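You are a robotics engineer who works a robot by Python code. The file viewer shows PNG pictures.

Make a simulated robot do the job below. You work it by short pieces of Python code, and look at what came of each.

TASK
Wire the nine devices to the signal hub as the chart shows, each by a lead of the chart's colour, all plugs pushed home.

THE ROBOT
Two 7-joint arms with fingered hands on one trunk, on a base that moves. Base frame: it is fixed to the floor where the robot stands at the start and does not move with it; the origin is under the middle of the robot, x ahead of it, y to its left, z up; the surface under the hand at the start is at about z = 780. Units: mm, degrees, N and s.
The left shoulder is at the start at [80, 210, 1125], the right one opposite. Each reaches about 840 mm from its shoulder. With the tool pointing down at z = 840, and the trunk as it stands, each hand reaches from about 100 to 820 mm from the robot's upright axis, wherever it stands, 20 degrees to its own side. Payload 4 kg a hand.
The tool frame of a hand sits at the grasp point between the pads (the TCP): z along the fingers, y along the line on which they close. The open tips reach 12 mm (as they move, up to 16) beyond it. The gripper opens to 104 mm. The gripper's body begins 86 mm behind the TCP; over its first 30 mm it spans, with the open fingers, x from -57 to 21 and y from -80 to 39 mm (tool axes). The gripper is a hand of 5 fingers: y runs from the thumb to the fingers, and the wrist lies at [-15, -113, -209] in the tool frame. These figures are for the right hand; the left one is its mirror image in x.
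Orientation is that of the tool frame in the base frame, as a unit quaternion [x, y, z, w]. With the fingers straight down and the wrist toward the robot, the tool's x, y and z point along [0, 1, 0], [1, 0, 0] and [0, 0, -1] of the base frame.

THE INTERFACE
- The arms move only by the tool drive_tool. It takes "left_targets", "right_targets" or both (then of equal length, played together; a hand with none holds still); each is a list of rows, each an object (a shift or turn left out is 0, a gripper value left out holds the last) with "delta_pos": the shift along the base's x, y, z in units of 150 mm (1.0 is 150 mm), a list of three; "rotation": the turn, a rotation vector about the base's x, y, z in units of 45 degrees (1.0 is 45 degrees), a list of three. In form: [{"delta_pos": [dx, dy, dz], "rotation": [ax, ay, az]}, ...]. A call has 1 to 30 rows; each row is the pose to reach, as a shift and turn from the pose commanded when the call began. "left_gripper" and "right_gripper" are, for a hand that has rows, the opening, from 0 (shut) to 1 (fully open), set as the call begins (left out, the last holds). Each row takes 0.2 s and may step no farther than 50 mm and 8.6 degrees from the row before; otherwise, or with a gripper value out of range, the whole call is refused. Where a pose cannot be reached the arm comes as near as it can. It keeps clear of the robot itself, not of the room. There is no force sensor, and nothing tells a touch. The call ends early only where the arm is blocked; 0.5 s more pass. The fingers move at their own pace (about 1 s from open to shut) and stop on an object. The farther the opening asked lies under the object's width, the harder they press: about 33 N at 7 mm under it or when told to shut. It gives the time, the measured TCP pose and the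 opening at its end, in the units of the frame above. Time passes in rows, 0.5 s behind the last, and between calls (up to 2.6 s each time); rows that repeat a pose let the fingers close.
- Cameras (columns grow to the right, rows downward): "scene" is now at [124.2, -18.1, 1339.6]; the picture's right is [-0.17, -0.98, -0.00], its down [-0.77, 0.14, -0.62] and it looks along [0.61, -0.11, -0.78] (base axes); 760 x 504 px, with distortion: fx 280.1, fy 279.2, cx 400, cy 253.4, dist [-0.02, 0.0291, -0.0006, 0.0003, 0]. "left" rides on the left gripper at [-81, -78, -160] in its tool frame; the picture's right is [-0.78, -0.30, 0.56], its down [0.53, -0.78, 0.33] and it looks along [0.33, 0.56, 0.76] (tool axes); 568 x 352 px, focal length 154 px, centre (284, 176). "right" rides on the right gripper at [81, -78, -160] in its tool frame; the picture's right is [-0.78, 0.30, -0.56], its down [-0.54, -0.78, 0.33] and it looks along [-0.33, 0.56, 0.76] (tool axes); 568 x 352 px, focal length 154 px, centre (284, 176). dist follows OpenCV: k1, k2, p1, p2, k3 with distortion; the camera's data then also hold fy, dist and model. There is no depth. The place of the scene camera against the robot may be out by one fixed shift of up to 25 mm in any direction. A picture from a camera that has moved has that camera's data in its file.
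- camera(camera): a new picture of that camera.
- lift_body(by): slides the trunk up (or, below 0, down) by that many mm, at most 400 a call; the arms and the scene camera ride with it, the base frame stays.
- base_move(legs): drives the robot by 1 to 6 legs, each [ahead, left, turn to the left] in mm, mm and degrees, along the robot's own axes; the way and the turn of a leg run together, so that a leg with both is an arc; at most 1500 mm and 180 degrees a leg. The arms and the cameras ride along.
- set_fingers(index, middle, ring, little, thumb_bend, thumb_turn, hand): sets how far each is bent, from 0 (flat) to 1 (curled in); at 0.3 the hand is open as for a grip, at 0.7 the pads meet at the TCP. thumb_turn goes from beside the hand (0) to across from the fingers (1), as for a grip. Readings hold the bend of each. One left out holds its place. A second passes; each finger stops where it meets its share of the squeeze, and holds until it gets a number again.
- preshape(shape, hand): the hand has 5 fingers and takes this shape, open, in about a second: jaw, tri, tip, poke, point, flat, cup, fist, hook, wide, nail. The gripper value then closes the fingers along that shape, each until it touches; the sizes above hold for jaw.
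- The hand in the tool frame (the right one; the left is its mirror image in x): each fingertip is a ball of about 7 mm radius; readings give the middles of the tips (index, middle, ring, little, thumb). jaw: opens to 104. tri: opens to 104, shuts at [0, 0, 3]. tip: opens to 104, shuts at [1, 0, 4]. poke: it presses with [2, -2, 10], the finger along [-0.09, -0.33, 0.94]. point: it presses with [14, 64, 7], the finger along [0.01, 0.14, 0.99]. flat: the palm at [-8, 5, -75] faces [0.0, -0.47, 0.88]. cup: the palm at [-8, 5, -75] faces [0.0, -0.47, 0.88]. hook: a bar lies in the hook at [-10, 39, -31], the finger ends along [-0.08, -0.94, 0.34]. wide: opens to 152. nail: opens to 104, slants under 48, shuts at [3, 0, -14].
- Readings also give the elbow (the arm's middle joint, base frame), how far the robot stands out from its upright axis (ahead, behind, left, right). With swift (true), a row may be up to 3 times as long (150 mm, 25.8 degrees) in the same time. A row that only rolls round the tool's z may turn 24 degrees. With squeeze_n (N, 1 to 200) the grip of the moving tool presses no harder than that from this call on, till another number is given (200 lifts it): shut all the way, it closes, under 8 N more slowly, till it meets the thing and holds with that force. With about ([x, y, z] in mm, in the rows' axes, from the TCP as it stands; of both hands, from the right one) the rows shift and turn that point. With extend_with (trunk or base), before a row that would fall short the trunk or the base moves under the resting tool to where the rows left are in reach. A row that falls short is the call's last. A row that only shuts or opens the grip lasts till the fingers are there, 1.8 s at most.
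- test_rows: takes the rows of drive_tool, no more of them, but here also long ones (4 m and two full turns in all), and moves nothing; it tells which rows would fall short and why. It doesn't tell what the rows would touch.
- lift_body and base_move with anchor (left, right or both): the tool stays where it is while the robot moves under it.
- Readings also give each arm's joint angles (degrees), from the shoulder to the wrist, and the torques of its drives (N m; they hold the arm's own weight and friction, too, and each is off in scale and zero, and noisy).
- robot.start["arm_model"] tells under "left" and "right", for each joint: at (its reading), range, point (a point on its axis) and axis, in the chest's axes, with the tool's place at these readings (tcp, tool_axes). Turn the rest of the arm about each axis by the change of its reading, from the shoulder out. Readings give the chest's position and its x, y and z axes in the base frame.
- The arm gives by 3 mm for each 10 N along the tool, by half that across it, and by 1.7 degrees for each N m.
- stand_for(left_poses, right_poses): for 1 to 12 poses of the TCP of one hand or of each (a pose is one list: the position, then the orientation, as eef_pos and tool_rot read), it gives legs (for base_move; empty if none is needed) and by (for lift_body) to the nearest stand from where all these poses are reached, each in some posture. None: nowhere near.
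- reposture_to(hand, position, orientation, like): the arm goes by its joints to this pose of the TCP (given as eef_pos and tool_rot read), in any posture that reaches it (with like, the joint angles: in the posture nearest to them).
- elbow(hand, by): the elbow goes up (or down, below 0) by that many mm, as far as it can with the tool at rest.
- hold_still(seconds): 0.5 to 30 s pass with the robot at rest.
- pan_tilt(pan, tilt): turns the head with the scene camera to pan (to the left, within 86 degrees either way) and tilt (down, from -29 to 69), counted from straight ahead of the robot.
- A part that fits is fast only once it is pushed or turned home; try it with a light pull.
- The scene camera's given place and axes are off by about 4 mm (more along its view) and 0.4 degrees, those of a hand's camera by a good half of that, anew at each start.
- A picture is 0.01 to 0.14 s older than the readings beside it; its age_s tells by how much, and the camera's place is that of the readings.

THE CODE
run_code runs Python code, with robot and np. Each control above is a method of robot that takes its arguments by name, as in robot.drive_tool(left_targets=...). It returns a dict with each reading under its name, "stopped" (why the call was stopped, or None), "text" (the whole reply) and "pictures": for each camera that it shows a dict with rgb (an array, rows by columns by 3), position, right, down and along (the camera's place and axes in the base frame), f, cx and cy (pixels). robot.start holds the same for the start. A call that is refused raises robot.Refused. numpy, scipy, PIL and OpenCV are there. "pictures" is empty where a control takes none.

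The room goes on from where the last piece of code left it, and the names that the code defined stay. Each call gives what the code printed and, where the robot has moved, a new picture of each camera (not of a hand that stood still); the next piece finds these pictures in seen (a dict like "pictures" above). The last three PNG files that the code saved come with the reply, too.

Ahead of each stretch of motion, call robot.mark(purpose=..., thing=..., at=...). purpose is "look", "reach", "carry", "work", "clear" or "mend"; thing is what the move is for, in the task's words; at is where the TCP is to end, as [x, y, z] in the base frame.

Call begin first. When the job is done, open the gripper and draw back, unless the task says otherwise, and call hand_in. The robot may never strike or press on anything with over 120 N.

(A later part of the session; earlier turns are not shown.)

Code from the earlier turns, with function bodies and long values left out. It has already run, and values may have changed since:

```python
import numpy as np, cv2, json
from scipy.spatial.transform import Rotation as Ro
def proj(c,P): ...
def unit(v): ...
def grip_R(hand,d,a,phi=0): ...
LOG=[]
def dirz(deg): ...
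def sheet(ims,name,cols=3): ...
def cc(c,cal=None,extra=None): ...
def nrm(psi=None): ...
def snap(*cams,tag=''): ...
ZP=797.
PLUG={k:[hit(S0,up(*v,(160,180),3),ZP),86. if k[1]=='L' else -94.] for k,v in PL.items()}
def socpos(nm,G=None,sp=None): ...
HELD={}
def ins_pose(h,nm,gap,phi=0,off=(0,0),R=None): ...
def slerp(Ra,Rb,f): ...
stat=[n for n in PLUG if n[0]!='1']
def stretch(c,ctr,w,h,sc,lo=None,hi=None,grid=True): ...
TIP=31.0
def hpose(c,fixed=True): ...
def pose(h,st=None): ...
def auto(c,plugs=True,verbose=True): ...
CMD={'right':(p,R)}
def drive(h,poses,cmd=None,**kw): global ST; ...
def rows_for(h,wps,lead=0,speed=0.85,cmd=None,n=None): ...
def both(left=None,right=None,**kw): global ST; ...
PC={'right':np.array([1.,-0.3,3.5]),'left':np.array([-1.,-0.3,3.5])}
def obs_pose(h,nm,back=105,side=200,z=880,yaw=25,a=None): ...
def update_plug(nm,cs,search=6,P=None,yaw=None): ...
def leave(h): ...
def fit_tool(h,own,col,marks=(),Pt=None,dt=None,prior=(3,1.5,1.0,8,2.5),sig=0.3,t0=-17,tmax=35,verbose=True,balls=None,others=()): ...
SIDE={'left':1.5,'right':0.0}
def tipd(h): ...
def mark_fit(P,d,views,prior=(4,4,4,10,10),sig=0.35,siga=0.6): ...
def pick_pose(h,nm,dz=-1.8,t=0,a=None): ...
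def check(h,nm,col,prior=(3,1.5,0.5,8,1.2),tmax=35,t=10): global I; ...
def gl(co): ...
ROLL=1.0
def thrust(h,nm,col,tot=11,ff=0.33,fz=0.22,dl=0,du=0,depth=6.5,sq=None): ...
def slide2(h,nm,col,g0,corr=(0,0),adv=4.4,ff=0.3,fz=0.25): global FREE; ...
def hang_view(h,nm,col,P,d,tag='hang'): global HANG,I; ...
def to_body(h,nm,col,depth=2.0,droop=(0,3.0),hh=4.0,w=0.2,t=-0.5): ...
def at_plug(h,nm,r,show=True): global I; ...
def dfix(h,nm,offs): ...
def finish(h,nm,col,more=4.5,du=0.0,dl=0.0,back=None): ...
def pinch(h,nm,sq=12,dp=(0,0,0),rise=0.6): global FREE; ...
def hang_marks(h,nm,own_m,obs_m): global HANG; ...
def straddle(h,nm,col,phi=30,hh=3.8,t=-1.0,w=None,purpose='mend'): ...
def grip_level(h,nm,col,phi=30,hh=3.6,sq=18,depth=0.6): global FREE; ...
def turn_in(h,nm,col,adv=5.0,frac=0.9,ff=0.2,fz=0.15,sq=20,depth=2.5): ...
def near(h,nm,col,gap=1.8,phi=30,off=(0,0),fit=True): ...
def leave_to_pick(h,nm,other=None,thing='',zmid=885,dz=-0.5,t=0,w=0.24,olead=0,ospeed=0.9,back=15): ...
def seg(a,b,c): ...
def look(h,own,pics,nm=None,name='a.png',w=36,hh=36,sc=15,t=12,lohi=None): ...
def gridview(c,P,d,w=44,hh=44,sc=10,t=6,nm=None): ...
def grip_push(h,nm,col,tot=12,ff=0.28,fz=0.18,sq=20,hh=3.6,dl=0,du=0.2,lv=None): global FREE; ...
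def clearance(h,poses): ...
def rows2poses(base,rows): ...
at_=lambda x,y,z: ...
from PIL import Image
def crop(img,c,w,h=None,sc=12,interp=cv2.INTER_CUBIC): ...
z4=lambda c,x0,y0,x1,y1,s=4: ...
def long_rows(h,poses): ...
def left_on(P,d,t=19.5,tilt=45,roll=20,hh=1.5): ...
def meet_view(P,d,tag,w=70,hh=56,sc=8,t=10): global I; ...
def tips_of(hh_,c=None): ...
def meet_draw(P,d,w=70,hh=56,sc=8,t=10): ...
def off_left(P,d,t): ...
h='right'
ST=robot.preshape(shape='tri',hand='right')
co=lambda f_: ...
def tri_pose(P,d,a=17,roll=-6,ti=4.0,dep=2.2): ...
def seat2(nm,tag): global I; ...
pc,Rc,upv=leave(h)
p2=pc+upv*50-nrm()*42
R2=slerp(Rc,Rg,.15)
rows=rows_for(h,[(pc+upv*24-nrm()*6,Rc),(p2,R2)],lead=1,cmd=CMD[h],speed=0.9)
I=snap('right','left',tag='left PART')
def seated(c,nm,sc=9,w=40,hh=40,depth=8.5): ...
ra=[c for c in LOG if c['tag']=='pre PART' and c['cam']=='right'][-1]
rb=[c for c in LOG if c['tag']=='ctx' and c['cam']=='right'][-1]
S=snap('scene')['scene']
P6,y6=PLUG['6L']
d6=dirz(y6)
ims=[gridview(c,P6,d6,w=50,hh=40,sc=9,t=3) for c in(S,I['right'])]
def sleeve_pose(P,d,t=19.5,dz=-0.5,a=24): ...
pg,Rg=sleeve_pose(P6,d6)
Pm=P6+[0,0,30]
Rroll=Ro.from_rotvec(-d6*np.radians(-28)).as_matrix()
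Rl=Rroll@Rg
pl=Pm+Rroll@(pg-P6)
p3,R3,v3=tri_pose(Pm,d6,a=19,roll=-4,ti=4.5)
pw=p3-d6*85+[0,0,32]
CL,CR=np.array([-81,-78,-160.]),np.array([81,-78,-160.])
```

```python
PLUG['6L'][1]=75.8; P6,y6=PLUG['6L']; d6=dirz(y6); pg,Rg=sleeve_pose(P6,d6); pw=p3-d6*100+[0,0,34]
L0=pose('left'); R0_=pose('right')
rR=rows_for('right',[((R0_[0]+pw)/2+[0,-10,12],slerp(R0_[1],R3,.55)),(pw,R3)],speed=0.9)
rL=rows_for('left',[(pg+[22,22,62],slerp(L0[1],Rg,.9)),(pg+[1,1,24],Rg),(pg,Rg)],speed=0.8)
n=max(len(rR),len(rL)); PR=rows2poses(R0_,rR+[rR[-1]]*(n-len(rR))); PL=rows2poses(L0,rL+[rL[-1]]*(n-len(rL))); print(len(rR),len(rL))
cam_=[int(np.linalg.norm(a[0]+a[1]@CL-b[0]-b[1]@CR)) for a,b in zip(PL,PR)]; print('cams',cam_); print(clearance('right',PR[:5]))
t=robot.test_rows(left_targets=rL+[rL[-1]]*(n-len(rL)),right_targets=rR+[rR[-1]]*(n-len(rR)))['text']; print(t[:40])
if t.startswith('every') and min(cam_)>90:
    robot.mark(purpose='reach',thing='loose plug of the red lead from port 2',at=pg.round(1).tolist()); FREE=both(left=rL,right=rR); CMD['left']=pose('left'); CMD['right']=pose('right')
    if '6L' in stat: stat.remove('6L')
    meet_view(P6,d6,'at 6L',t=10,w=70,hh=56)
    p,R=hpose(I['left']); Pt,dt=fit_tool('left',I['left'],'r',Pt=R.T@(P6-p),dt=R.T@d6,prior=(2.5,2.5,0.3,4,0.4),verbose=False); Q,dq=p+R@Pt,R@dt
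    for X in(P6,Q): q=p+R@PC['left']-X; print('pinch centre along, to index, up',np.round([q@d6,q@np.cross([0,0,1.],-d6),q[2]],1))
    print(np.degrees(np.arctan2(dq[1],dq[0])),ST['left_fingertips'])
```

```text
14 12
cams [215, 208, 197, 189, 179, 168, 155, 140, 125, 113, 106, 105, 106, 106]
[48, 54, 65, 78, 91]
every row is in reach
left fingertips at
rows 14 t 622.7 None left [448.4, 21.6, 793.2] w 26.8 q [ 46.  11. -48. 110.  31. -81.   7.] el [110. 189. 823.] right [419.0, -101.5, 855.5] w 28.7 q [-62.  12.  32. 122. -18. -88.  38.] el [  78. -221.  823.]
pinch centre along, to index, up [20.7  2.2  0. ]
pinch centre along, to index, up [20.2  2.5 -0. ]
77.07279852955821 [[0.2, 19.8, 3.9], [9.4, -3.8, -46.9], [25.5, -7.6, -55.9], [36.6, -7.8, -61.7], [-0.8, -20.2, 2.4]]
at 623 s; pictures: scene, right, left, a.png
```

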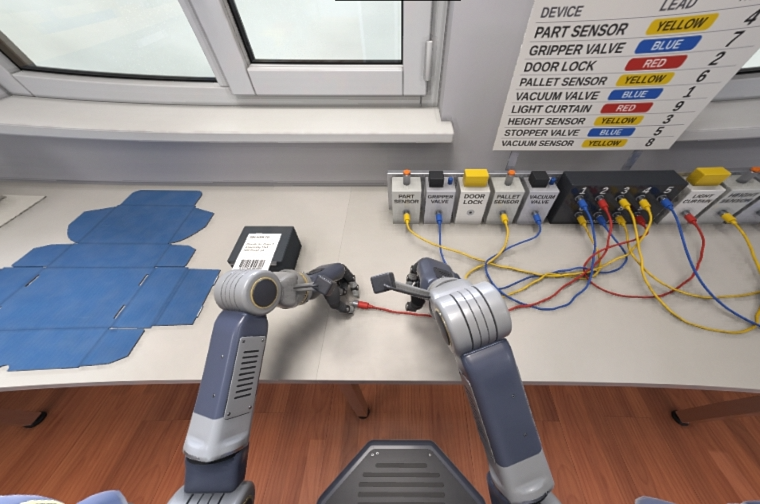

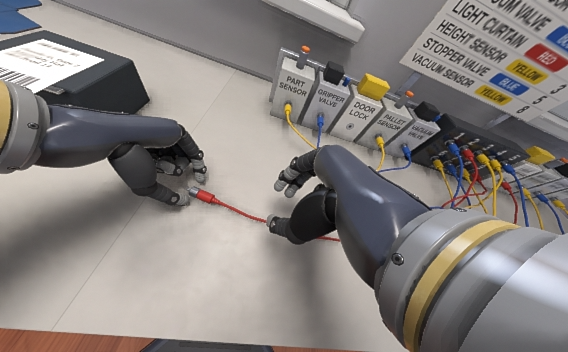

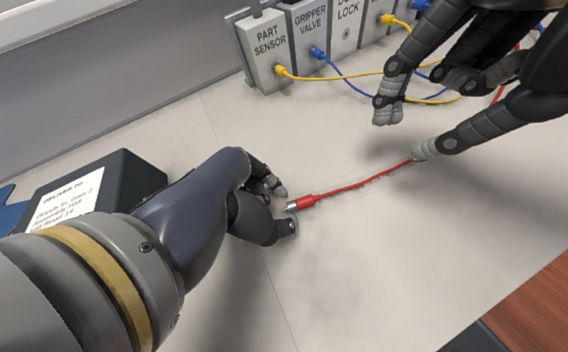

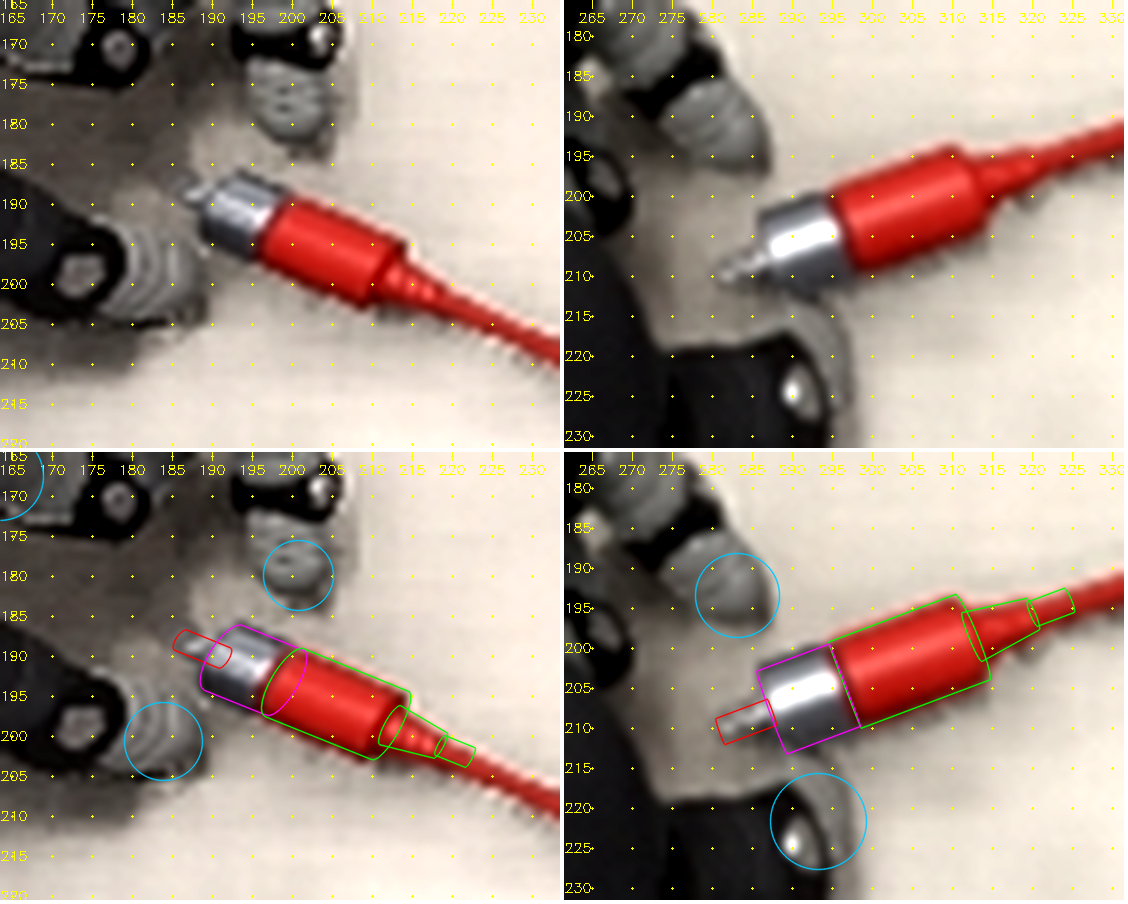

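```python
pc,Rc=CMD['left']; FREE=ST; p1=pc-d6*1.7-np.cross([0,0,1.],-d6)*1.3
drive('left',[(p1,Rc),(p1,Rc),(p1+[0,0,0.2],Rc),(p1+[0,0,0.4],Rc)],cmd=CMD['left'],left_gripper=0.0,squeeze_n=12)
meet_view(P6,d6,'pinched 6L',t=10); up_=np.array([0,0,1.]); sx=np.cross(d6,up_); print(tipd('left'),[np.round([(f_-P6)@d6,(f_-P6)@sx,(f_-P6)@up_],1) for f_ in [tips_of('left')[i] for i in(0,4)]])
```

```text
left t 624.0 None w 11.8 tips [-0.9, 10.5, 3.7] [0.2, -13.6, 2.8] F [ 1.  -0.8 -0.7]
24.1 [array([18.7, 11.2, -0.7]), array([ 20. , -12.9,   0.1])]
at 624 s; pictures: scene, left, a.png
```

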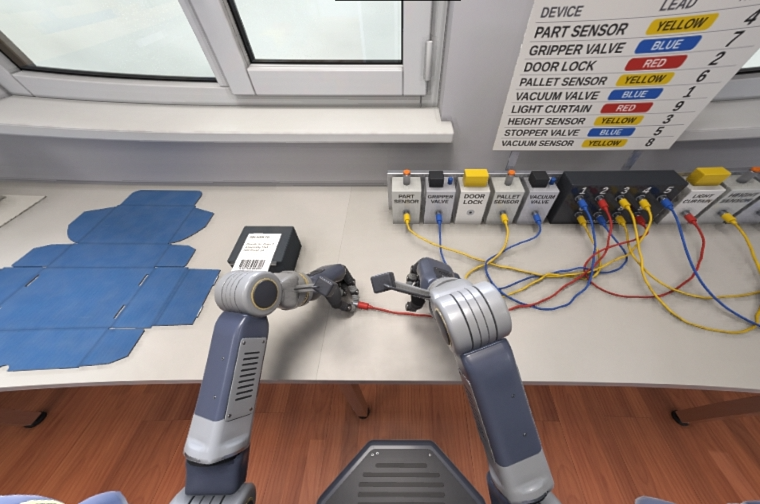

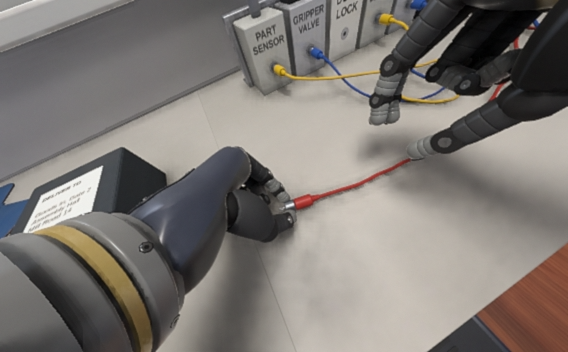

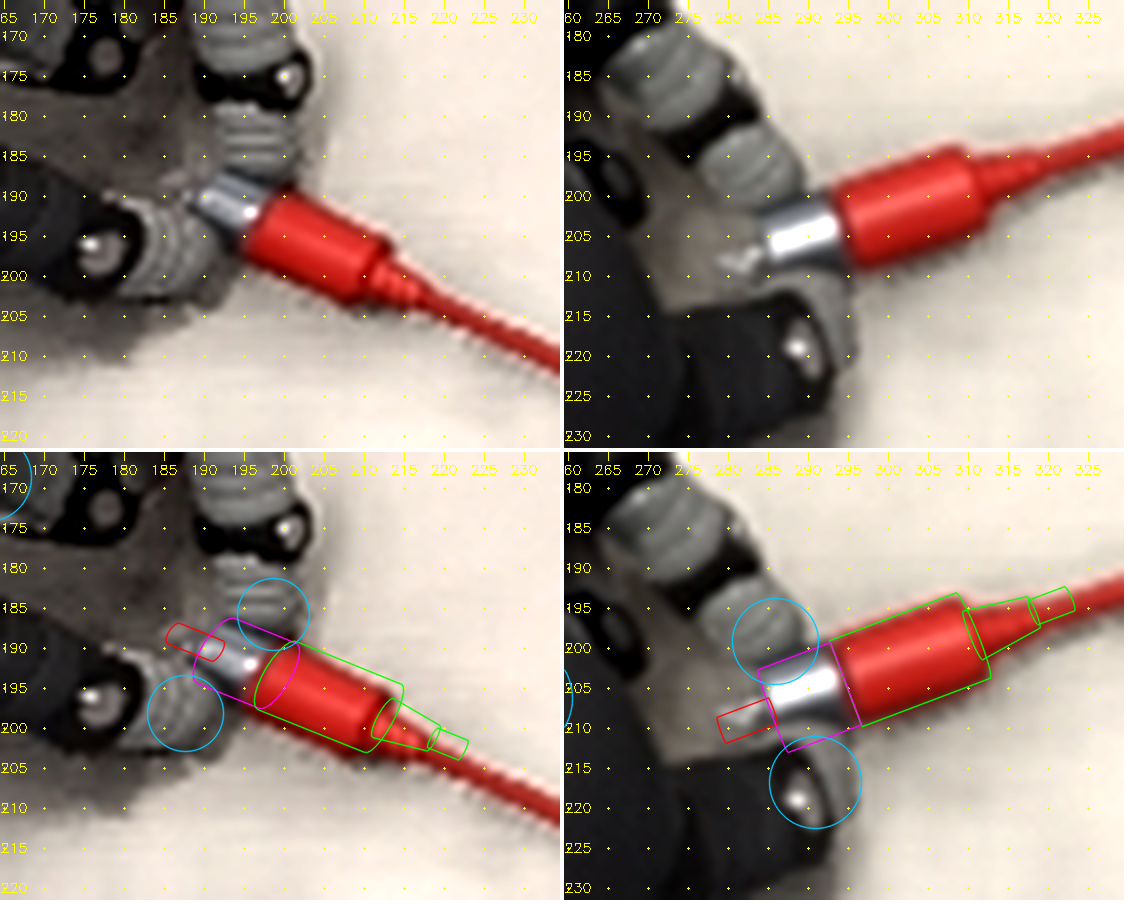

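```python
pL,RL=hpose(I['left']); Q,dq=mark_fit(P6,d6,[(I['right'],[(10.5,(197.6,193.7),1),(0,(204.3,197)),(-19,(216.8,202))]),(I['left'],[(29,(280,208.3)),(16.5,(289.3,205.5)),(10.5,(294.6,203.7),1),(0,(302.7,201.3)),(-19,(317.7,196.4))])],prior=(1.5,1.5,0.4,4,0.5))
HELD['left']=(RL.T@(Q-pL),RL.T@dq); dq=unit(dq*[1,1,0]); print(Q,np.degrees(np.arctan2(dq[1],dq[0])))
pc,Rc=CMD['left']; Pm=Q+[0,0,28]; Rroll=Ro.from_rotvec(dq*np.radians(28)).as_matrix(); Rl=Rroll@Rc; pl=Pm+Rroll@(pc-Q)
rL=rows_for('left',[(pc+[0,0,12],slerp(Rc,Rl,.15)),(pl,Rl)],speed=0.7,cmd=CMD['left'])
p3,R3,v3=tri_pose(Pm,dq,a=19,roll=-4,ti=4.5); pp=p3-dq*6+v3*7
rR=rows_for('right',[(p3-dq*40+v3*26,R3),(pp,R3)],lead=2,n=len(rL)+1,cmd=CMD['right'])
n=len(rR); PR=rows2poses(CMD['right'],rR); PL=rows2poses(CMD['left'],rL+[rL[-1]]*(n-len(rL))); print(len(rL),n)
cam_=[int(np.linalg.norm(a[0]+a[1]@CL-b[0]-b[1]@CR)) for a,b in zip(PL,PR)]; print('cams',cam_,'left up',-(Rl[:,2]-dq*(Rl[:,2]@dq)))
t=robot.test_rows(left_targets=rL+[rL[-1]]*(n-len(rL)),right_targets=rR)['text']; print(t[:40])
if t.startswith('every') and min(cam_)>88:
    robot.mark(purpose='reach',thing='three-finger grip on the red plug',at=p3.round(1).tolist()); FREE=both(left=rL,right=rR); CMD['left']=(pl,Rl); CMD['right']=(pp,R3)
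    p,R=pose('left'); Pm,dm=p+R@HELD['left'][0],R@HELD['left'][1]; meet_view(Pm,dm,'meet 6L',t=5,w=56,hh=46,sc=10); print(tipd('left'))
```

```text
res [-1.13  0.53 -1.21 -0.32  0.42  0.35  0.5  -0.37  0.4   0.66]
[441.35   0.54 789.52] 72.10352430942946
9 12
cams [105, 102, 97, 94, 91, 93, 101, 109, 111, 111, 111, 111] left up [ 0.4  -0.13  0.81]
every row is in reach
left fingertips at
rows 12 t 626.9 None left [450.9, 20.9, 821.5] w 11.9 q [  29.   39.  -45.   93.   45. -104.   32.] el [241. 240. 880.] right [439.1, -9.0, 823.3] w 28.7 q [-71.  20.  28. 104. -32. -82.  54.] el [  88. -186.  836.]
26.200000000000003
at 627 s; pictures: scene, right, left, a.png
```

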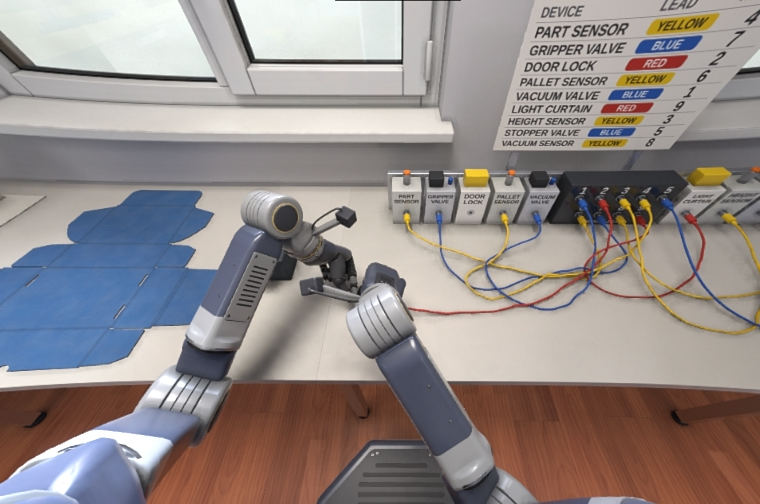

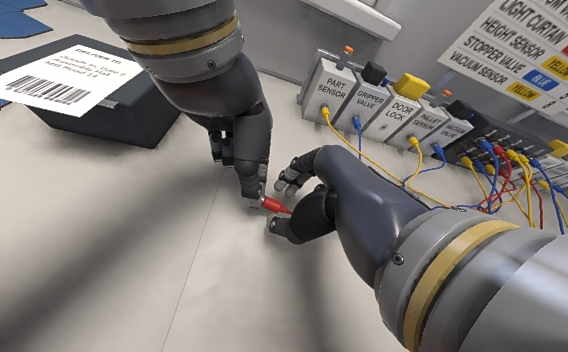

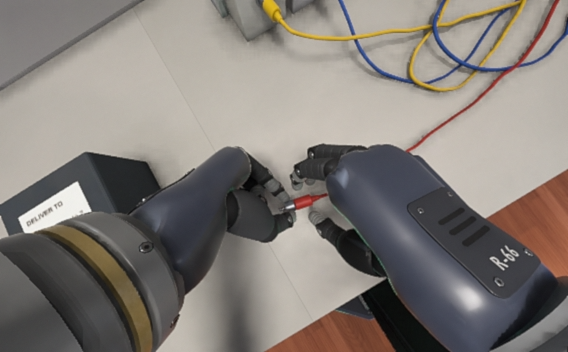

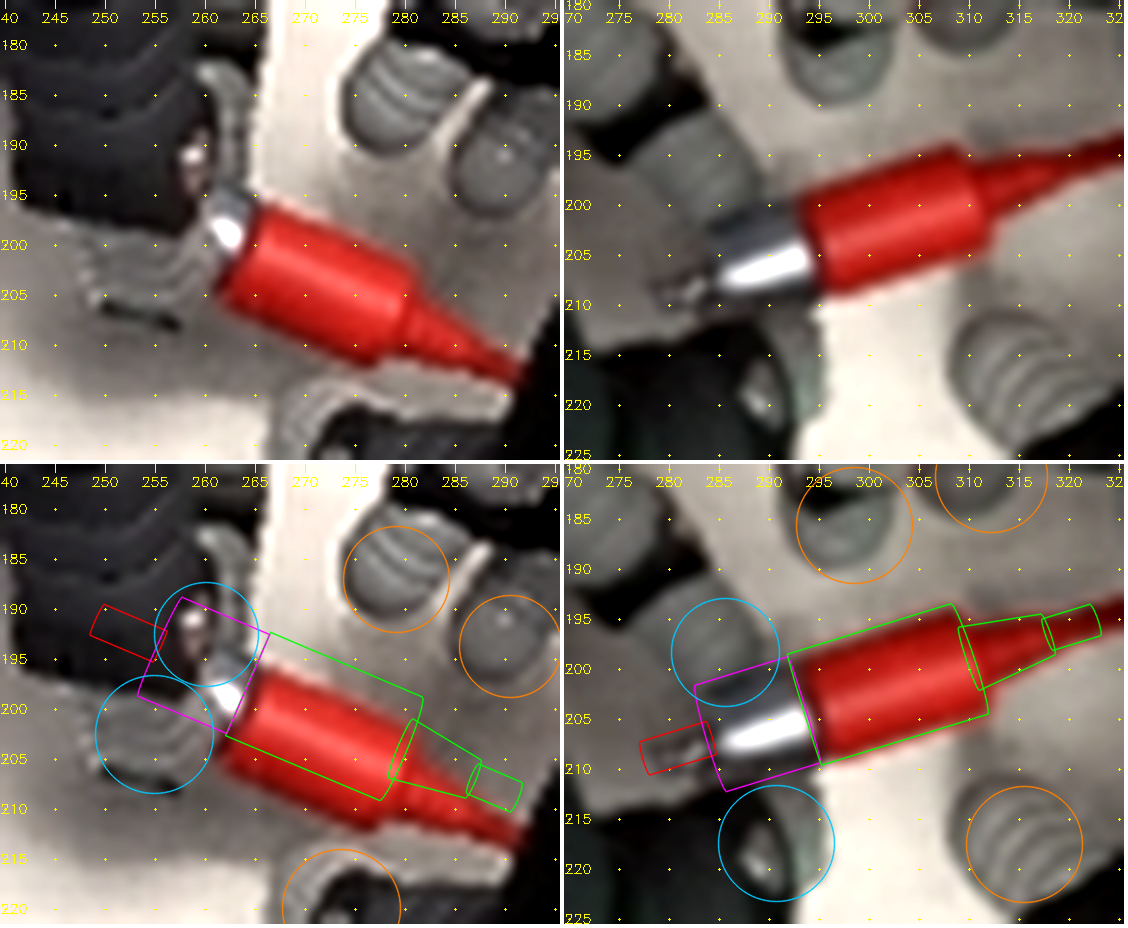

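```python
print([(c,I[c]['fix'].round(2)) for c in I],ST['left_fingertips'])
Pm,dm=mark_fit(Pm,dm,[(I['right'],[(10.5,(263.6,200.9),1),(0,(271,203.7)),(-10.5,(278.9,206.8),1),(-20,(286.3,210.2))]),(I['left'],[(29,(279.5,209.1)),(16.5,(288.8,205.9)),(10.5,(294,204.1),1),(0,(302.2,201.7)),(-10.5,(310.7,199.2),1),(-19,(317.3,197.2))])],prior=(3,3,5,6,10))
print(Pm,np.degrees(np.arctan2(dm[1],dm[0])),np.degrees(np.arcsin(dm[2]))); meet_draw(Pm,dm,w=56,hh=46,sc=10,t=5)
up_=unit(np.array([0,0,1.])-dm*dm[2]); sx=np.cross(dm,up_); co=lambda f_:np.round([(f_-Pm)@dm,(f_-Pm)@sx,(f_-Pm)@up_],1)
print('left',[co(tips_of('left')[i]) for i in(0,4)],'right',[co(tips_of('right')[i]) for i in(0,1,4)])
```

```text
[('right', array([-0.35, -1.3 ,  0.24, -0.09,  0.06,  0.05])), ('left', array([ 0.82, -0.14, -0.11, -0.01, -0.03, -0.04]))] [[-0.7, 11.9, 4.1], [8.1, -1.8, -56.9], [25.0, -5.7, -64.1], [36.2, -6.1, -68.5], [0.5, -14.3, 2.3]]
res [-0.16 -0.    0.05  0.17 -0.1  -0.17 -0.21  0.08  0.25  0.25  0.1  -0.04 -0.18 -0.09]
[442.2    1.35 813.12] 72.27940956620043 -0.7870881215773416
left [array([19.2, 10.3, -2.3]), array([ 19.2, -12.1,  11.4])] right [array([-1.2, 20.9, 11.7]), array([-19.2,  21.6,   6.2]), array([ -9. , -21.6,   7.3])]
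at 627 s; pictures: a.png
```

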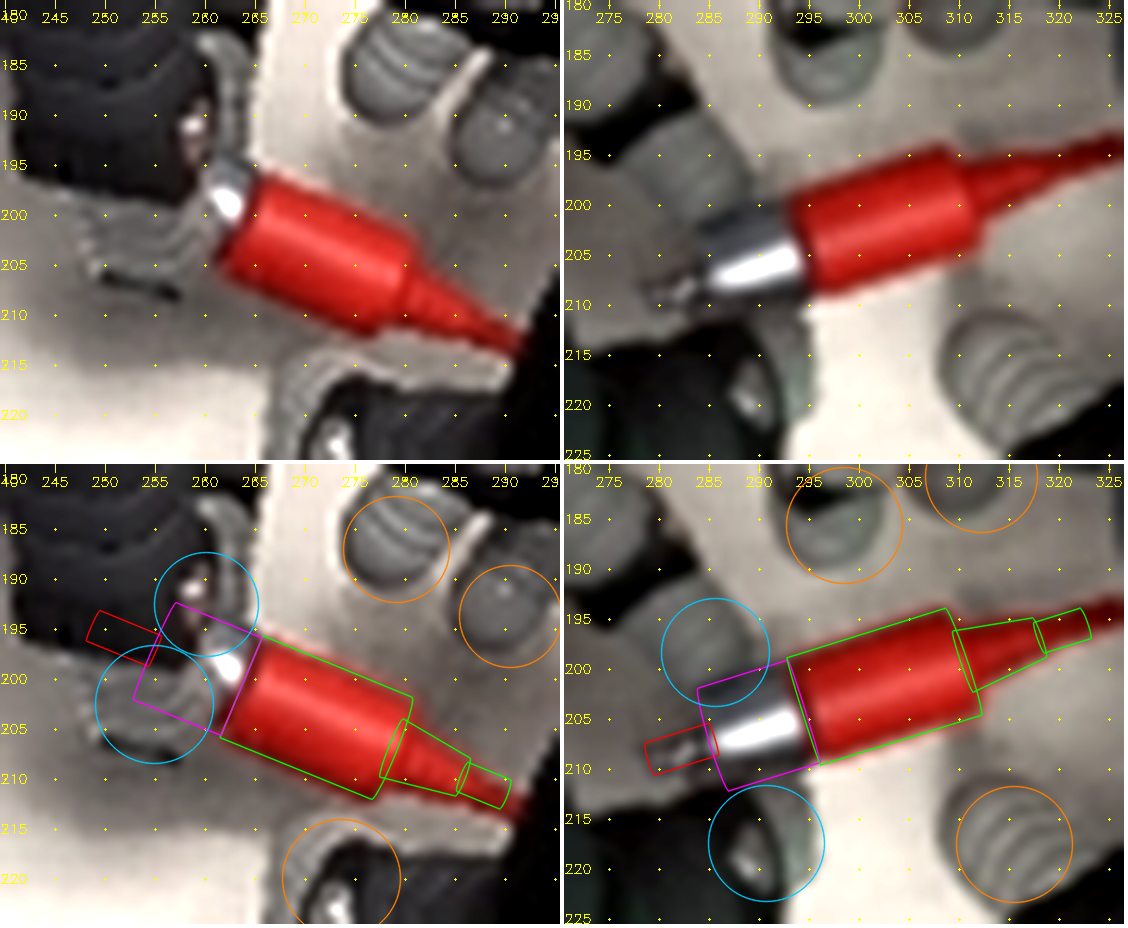

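```python
h='right'; Pm=Pm+1.2*unit(cc(I[h])['position']-Pm); TI=np.array([8.6,11.1,4.2])
p3,R3,v3=tri_pose(Pm,dm,a=20,roll=-4,ti=5.2,dep=2.2); pR,RR=hpose(I[h]); CMD[h]=pose(h); pc,Rc=CMD[h]; p3c=p3+(pc-pR); R3c=R3@RR.T@Rc; print(p3c-pc)
ps=[(pc+(p3c-pc)*f,slerp(Rc,R3c,f)) for f in(.25,.65,.93,1)]; drive(h,ps,cmd=CMD[h]); FREE=ST
meet_view(Pm,dm,'meet 6L b',t=5,w=56,hh=46,sc=10); print(tipd('left'),'left',[co(tips_of('left')[i]) for i in(0,4)],'right',[co(tips_of('right')[i]) for i in(0,1,4)])
```

```text
[  2.22   6.51 -11.01]
right t 628.1 None w 28.7 tips [9.3, 21.1, 4.1] [1.5, -21.6, 2.6] F [-1.7  -0.82  0.83]
26.200000000000003 left [array([19.1, 10.9, -3.4]), array([ 19.2, -11.5,  10.3])] right [array([ 6.2, 23. , -1.4]), array([-11.8,  23.6,  -6.8]), array([ -1.6, -19.6,  -5.8])]
at 628 s; pictures: scene, right, a.png
```

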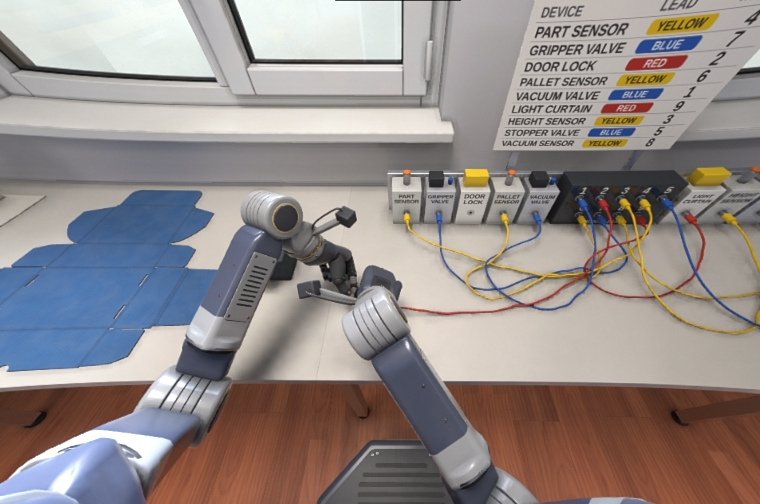

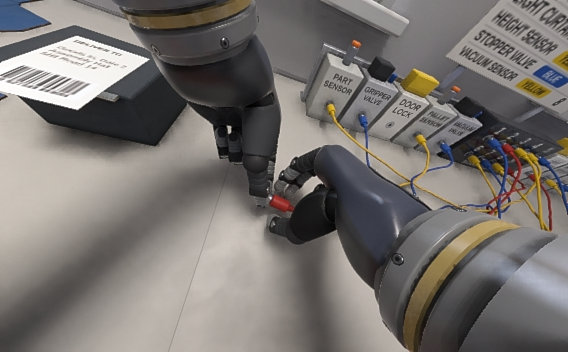

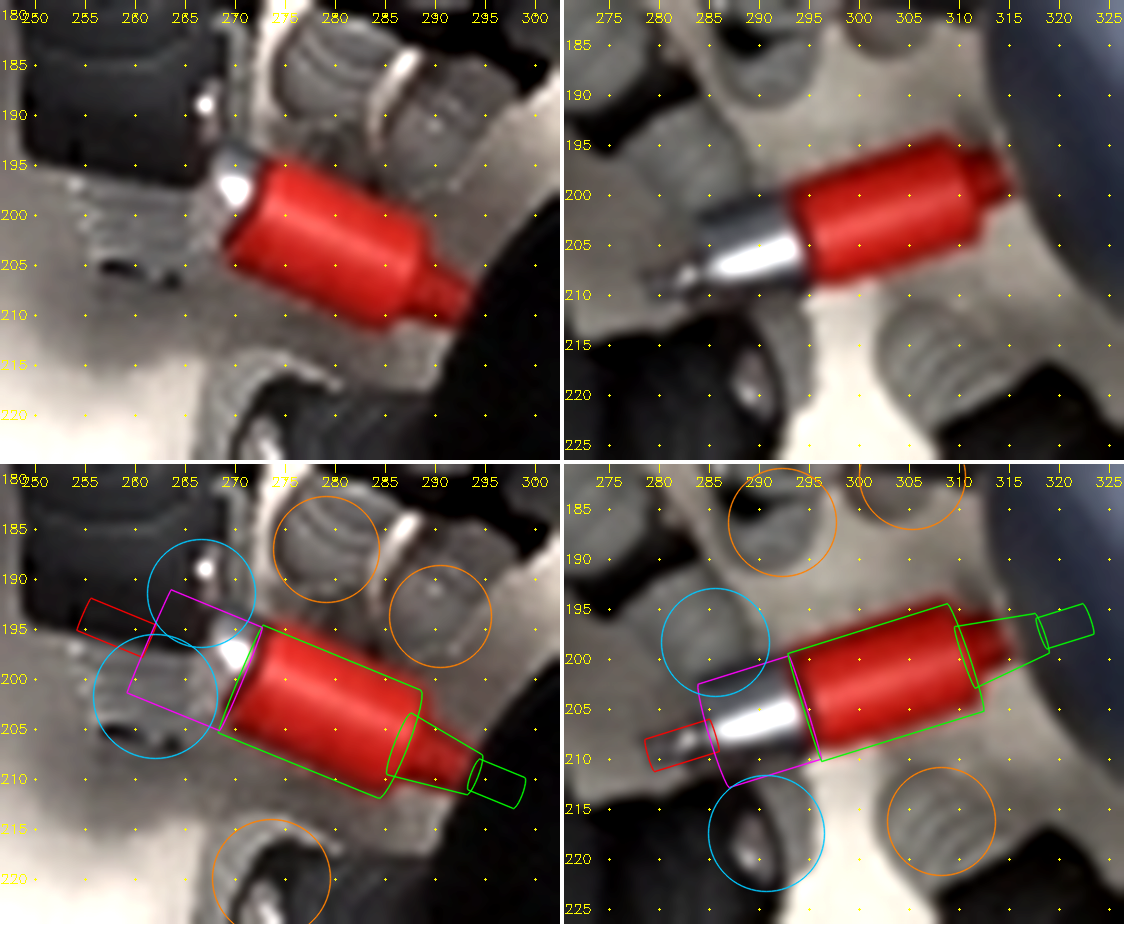

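```python
pc,Rc=CMD[h]; p1=pc-dm*0.8-sx*1.0; FREE=ST
drive(h,[(p1,Rc),(p1,Rc),(p1,Rc)],cmd=CMD[h],right_gripper=0.0,squeeze_n=15); print(ST['right_fingertips'],tipd('left'))
meet_view(Pm,dm,'meet 6L c',t=5,w=56,hh=46,sc=10); print([co(tips_of('right')[i]) for i in(0,1,4)],[co(tips_of('left')[i]) for i in(0,4)])
```

```text
right t 629.2 None w 6.2 tips [9.1, 12.0, 4.6] [-0.2, -13.3, 3.0] F [ 0.21  0.8  -0.1 ]
[[9.1, 12.0, 4.6], [-9.2, 9.0, 5.3], [-24.8, -7.0, -54.7], [-35.6, -9.9, -61.7], [-0.2, -13.3, 3.0]] 26.0
[array([ 5.3, 12.6, -2.8]), array([-11.7,  10. ,  -9.8]), array([ -3.9, -12.6,  -6.3])] [array([19.2, 10.8, -3.4]), array([ 18.3, -11.2,  10.5])]
at 629 s; pictures: scene, right, a.png
```

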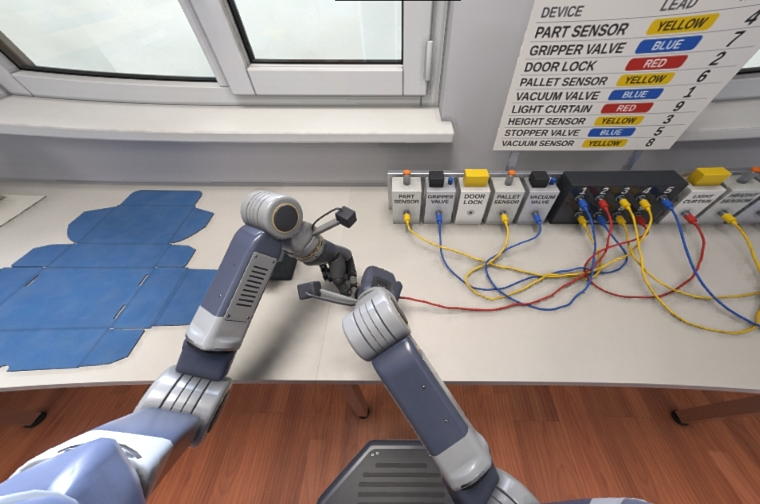

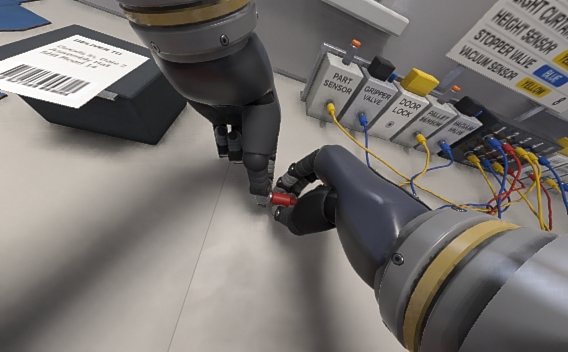

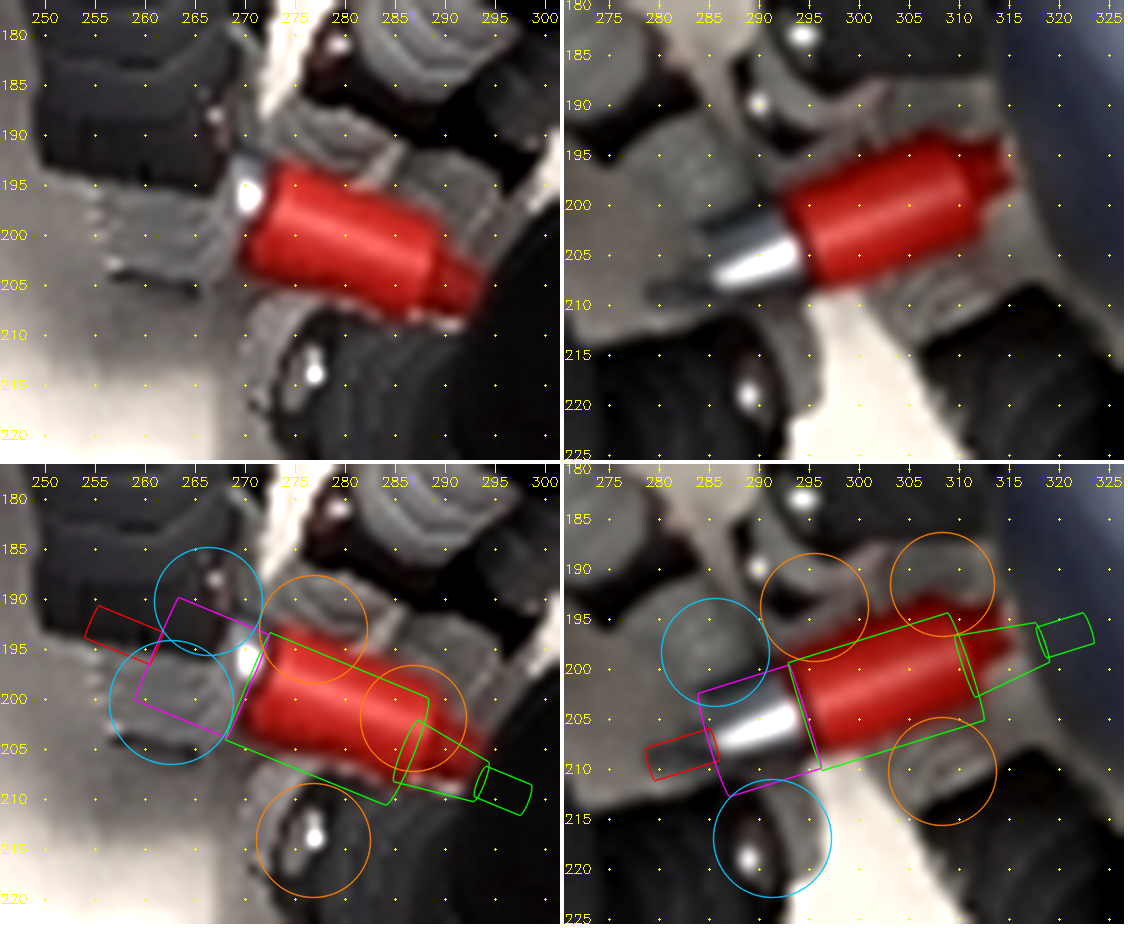

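```python
Pm,dm=mark_fit(Pm,dm,[(I['right'],[(10.5,(271.6,198.3),1),(0,(279.5,200.6)),(-10.5,(287.6,203.2),1),(-17,(292.3,205.2))]),(I['left'],[(29,(279.8,209.1)),(16.5,(288.9,205.7)),(10.5,(294,203.3),1),(0,(302,200.3)),(-10.5,(310.2,197.7),1)])],prior=(1.5,2,2,5,5))
p,R=hpose(I[h]); HELD[h]=(R.T@(Pm-p),R.T@dm); print(HELD[h],np.degrees(np.arctan2(HELD[h][1][2],HELD[h][1][0])))
HELD[h]=(HELD[h][0],unit(HELD[h][1]*[1,0.3,1]))
pc,Ra=CMD[h]; p1,Rb=ins_pose(h,'DOOR',9,19,off=(0,0.7)); OB=obs_pose('left','DOOR',100,225,872,25)
wps=[(np.array([466,-100,862.]),slerp(Ra,Rb,.28)),(np.array([535,-222,868.]),slerp(Ra,Rb,.72)),(p1-nrm()*36+[0,2,7],Rb),(p1,Rb)]
rR=rows_for(h,wps,lead=4,speed=0.9,cmd=CMD[h]); pl,Rl=CMD['left']
rL=rows_for('left',[(pl+dm*[1,1,0]*26+[0,0,10],Rl),(np.array([515,52,872.]),slerp(Rl,OB[1],.3)),OB],lead=2,n=len(rR)-2,cmd=CMD['left'])
n=max(len(rR),len(rL)); rR=rR+[rR[-1]]*(n-len(rR)); rL=rL+[rL[-1]]*(n-len(rL)); PR=rows2poses(CMD[h],rR); PL=rows2poses(CMD['left'],rL); print(n,p1,OB[0])
print('tcp',[int(np.linalg.norm(a[0]-b[0])) for a,b in zip(PL,PR)]); print('cams',[int(np.linalg.norm(a[0]+a[1]@CL-b[0]-b[1]@CR)) for a,b in zip(PL,PR)])
WR,WL=np.array([-15,-90,-175.]),np.array([15,-90,-175.])
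print('Lcam-Rwrist',[int(np.linalg.norm(a[0]+a[1]@CL-b[0]-b[1]@WR)) for a,b in zip(PL,PR)]); print('Rcam-Lwrist',[int(np.linalg.norm(a[0]+a[1]@WL-b[0]-b[1]@CR)) for a,b in zip(PL,PR)])
print('left back',[round(float((a[0]-pl)@dm)) for a in PL[:8]],'right back',[round(float((b[0]-pc)@dm)) for b in PR[:8]])
print(clearance(h,PR),clearance('left',PL[-5:])); print(robot.test_rows(left_targets=rL,right_targets=rR)['text'][:60])
pe,Re=ins_pose(h,'DOOR',-9,19); print(clearance(h,[(pe,Re)]))
```

```text
res [-0.2  -0.34  0.12  0.22 -0.22 -0.18 -0.1  -0.14  0.3   0.36  0.27 -0.2   0.13]
(array([ 4.76,  1.9 , -0.68]), array([ 0.93, -0.07,  0.36])) 21.048759728477435
21 [ 635.21 -274.46  825.44] [594.61 -48.82 872.  ]
tcp [25, 25, 27, 33, 45, 64, 90, 123, 153, 181, 204, 222, 234, 241, 240, 237, 239, 240, 237, 234, 233]
cams [115, 115, 114, 113, 111, 110, 108, 106, 112, 122, 135, 149, 161, 172, 178, 183, 200, 213, 216, 217, 218]
Lcam-Rwrist [154, 154, 154, 157, 163, 174, 187, 199, 209, 217, 220, 220, 214, 204, 190, 174, 167, 165, 160, 158, 157]
Rcam-Lwrist [115, 115, 116, 119, 126, 138, 150, 166, 184, 203, 222, 239, 254, 266, 273, 278, 294, 306, 309, 309, 310]
left back [0, 0, 2, 7, 17, 27, 33, 39] right back [0, 0, 0, 0, -3, -11, -31, -60]
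[217, 217, 217, 217, 216, 211, 203, 192, 182, 171, 160, 148, 135, 122, 112, 103, 88, 61, 44, 36, 33] [78, 72, 67, 64, 63]
every row is in reach
left fingertips at the last pose, as n
[15]
at 632 s; pictures: scene
```

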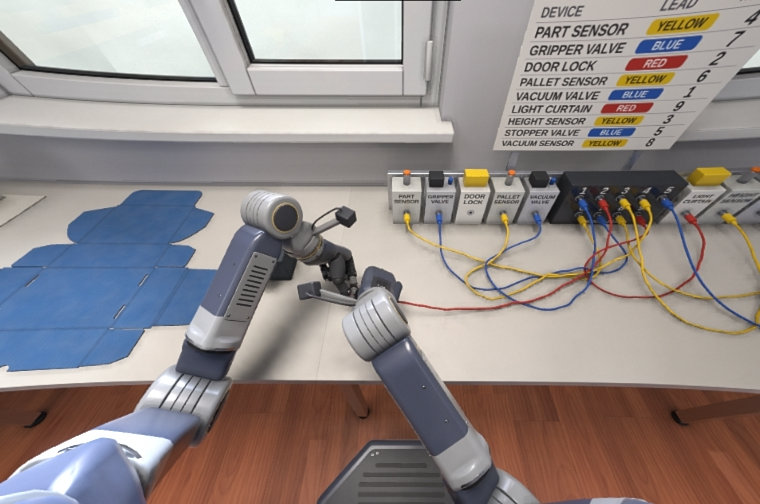

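```python
I=snap('right','left',tag='before carry')
for c in I.values(): auto(c,verbose=False)
meet_draw(Pm,dm,w=56,hh=46,sc=10,t=5); Image.open('a.png').save('b.png')
k=cc(I[h]); uv=proj(k,[Pm])[0].round().astype(int); px=I[h]['rgb'][uv[1]-1:uv[1]+2,uv[0]-1:uv[0]+2].reshape(-1,3).mean(0); print(px)
if px[0]>1.8*px[1]:
    robot.mark(purpose='carry',thing='red lead from port 2 to DOOR LOCK',at=p1.round(1).tolist())
    FREE=both(left=rL,right=rR,left_gripper=0.24); CMD[h]=(p1,Rb); CMD['left']=OB; print(ST['right_fingertips']); check(h,'DOOR','r')
```

```text
[125.11  34.67  30.11]
rows 21 t 641.0 None left [596.4, -47.9, 871.1] w 28.1 q [ 12.  45. -46.  90.   9. -84.  70.] el [288. 194. 898.] right [634.5, -273.6, 825.1] w 0.6 q [-30.  57.  44.  61. -54. -86.  91.] el [ 274. -146.  946.]
[[9.0, 5.8, 2.5], [-9.7, 3.1, 2.0], [-26.3, -5.4, -65.8], [-37.3, -6.1, -70.3], [0.9, -2.9, 1.3]]
fix [0.12 1.14 0.06] [ 0.04  0.29 -1.27] tips [9.0, 5.8, 2.5] [0.9, -2.9, 1.3] w 0.6
dx [-0.08  0.92 -0.01  3.32 -0.37] P [ 4.7   2.82 -0.71] d [93.49  3.82 35.29] tip [33.68  4.   10.23] score 10.3
DOOR tip along,left,up [-11.56  -0.76  -1.91] yaw -3.4 pitch -0.9
at 641 s; pictures: scene, right, left, b.png, a.png
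```

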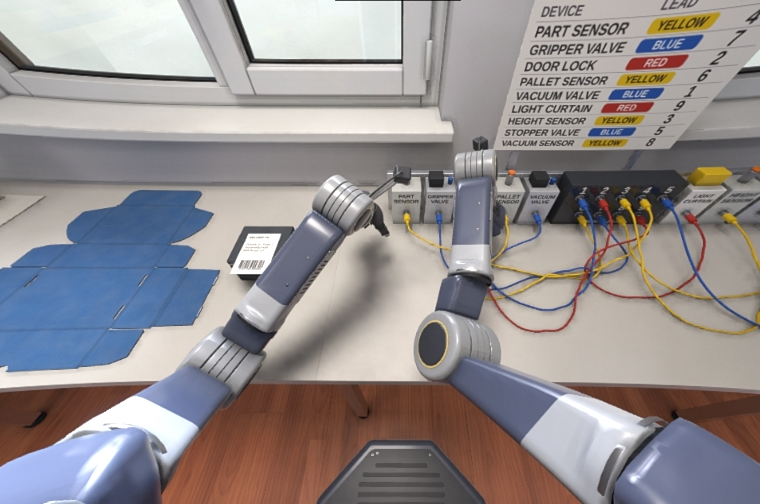

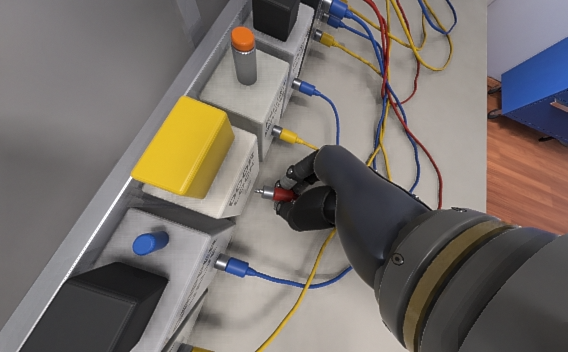

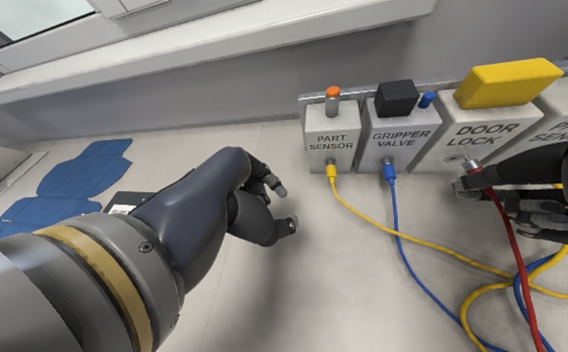

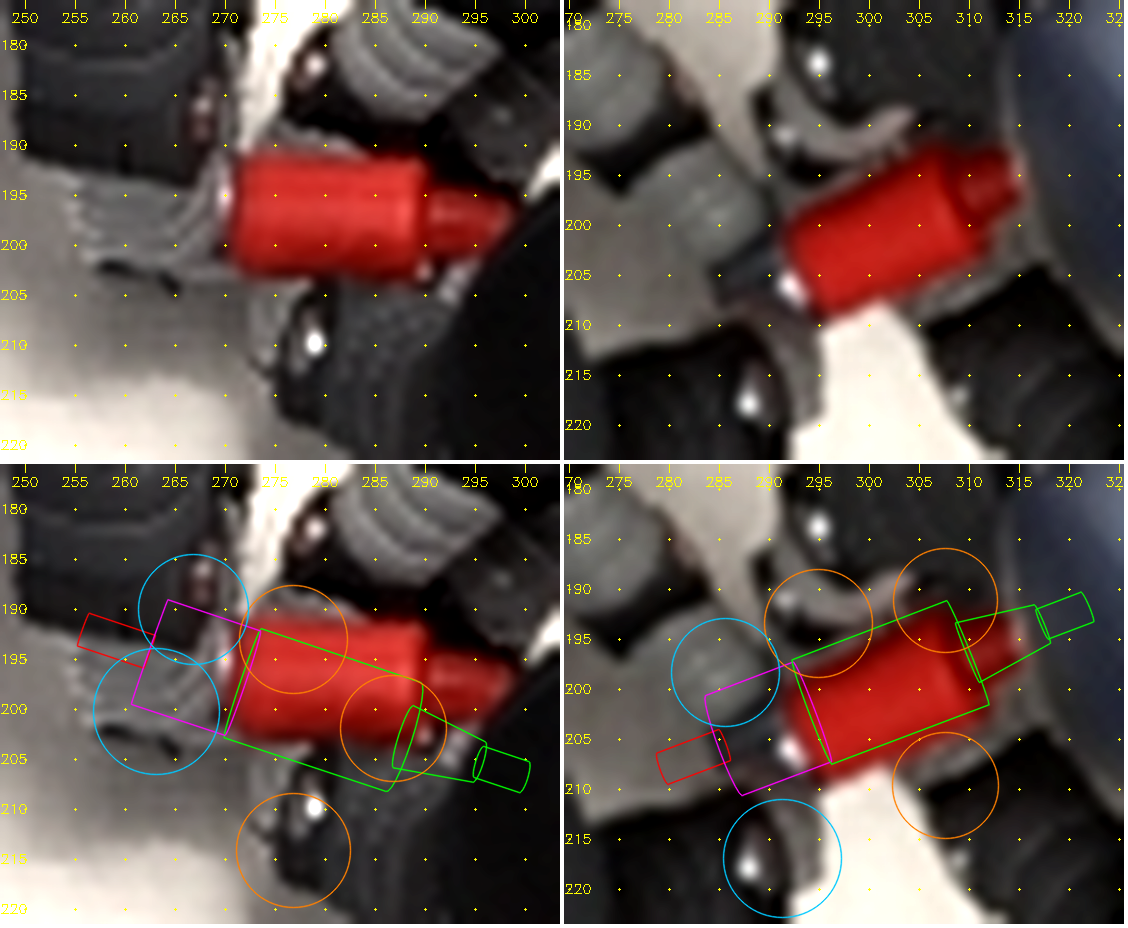

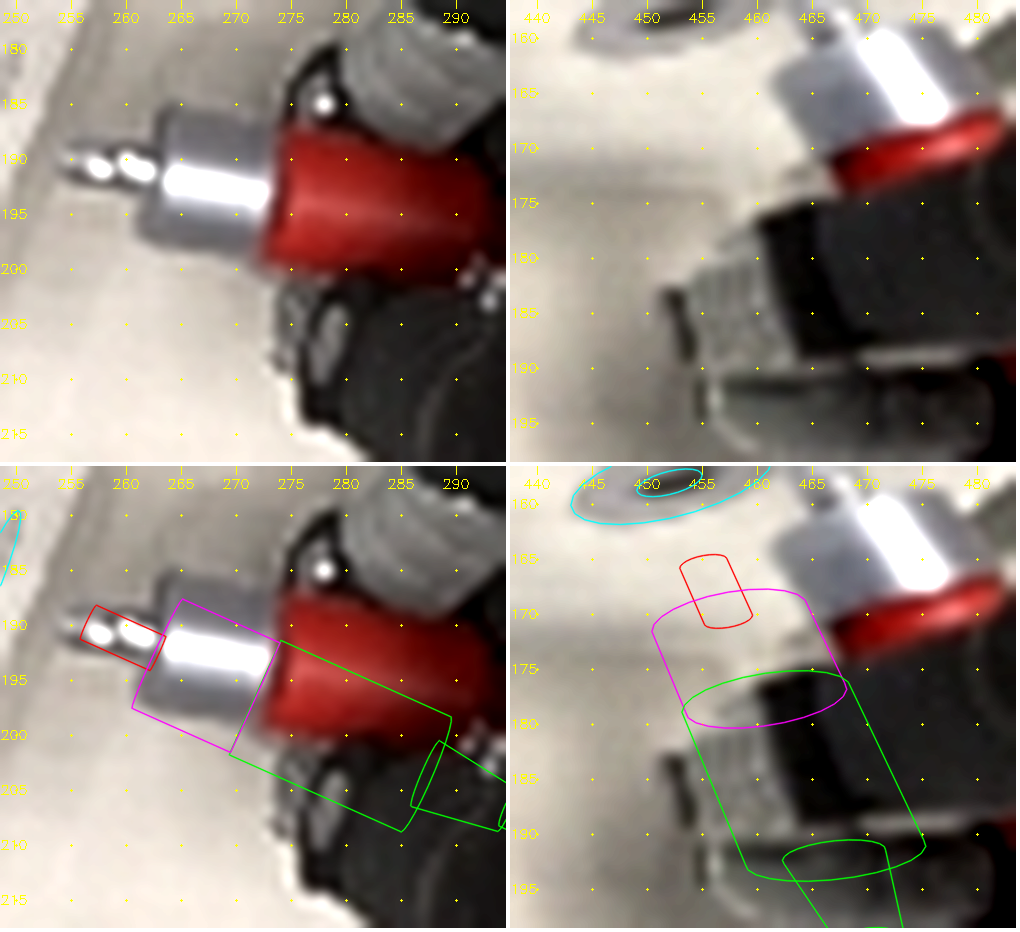

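```python
sheet([stretch(I['right'],(276,194),60,50,10,None,None),stretch(I['left'],(476,176),64,64,10,None,None)],'a.png',2); print(ST['right_bend'],ST['t'])
```

```text
[0.7, 0.71, 1.0, 1.0, 0.73, 1.0] 641.0
at 641 s; pictures: a.png
```

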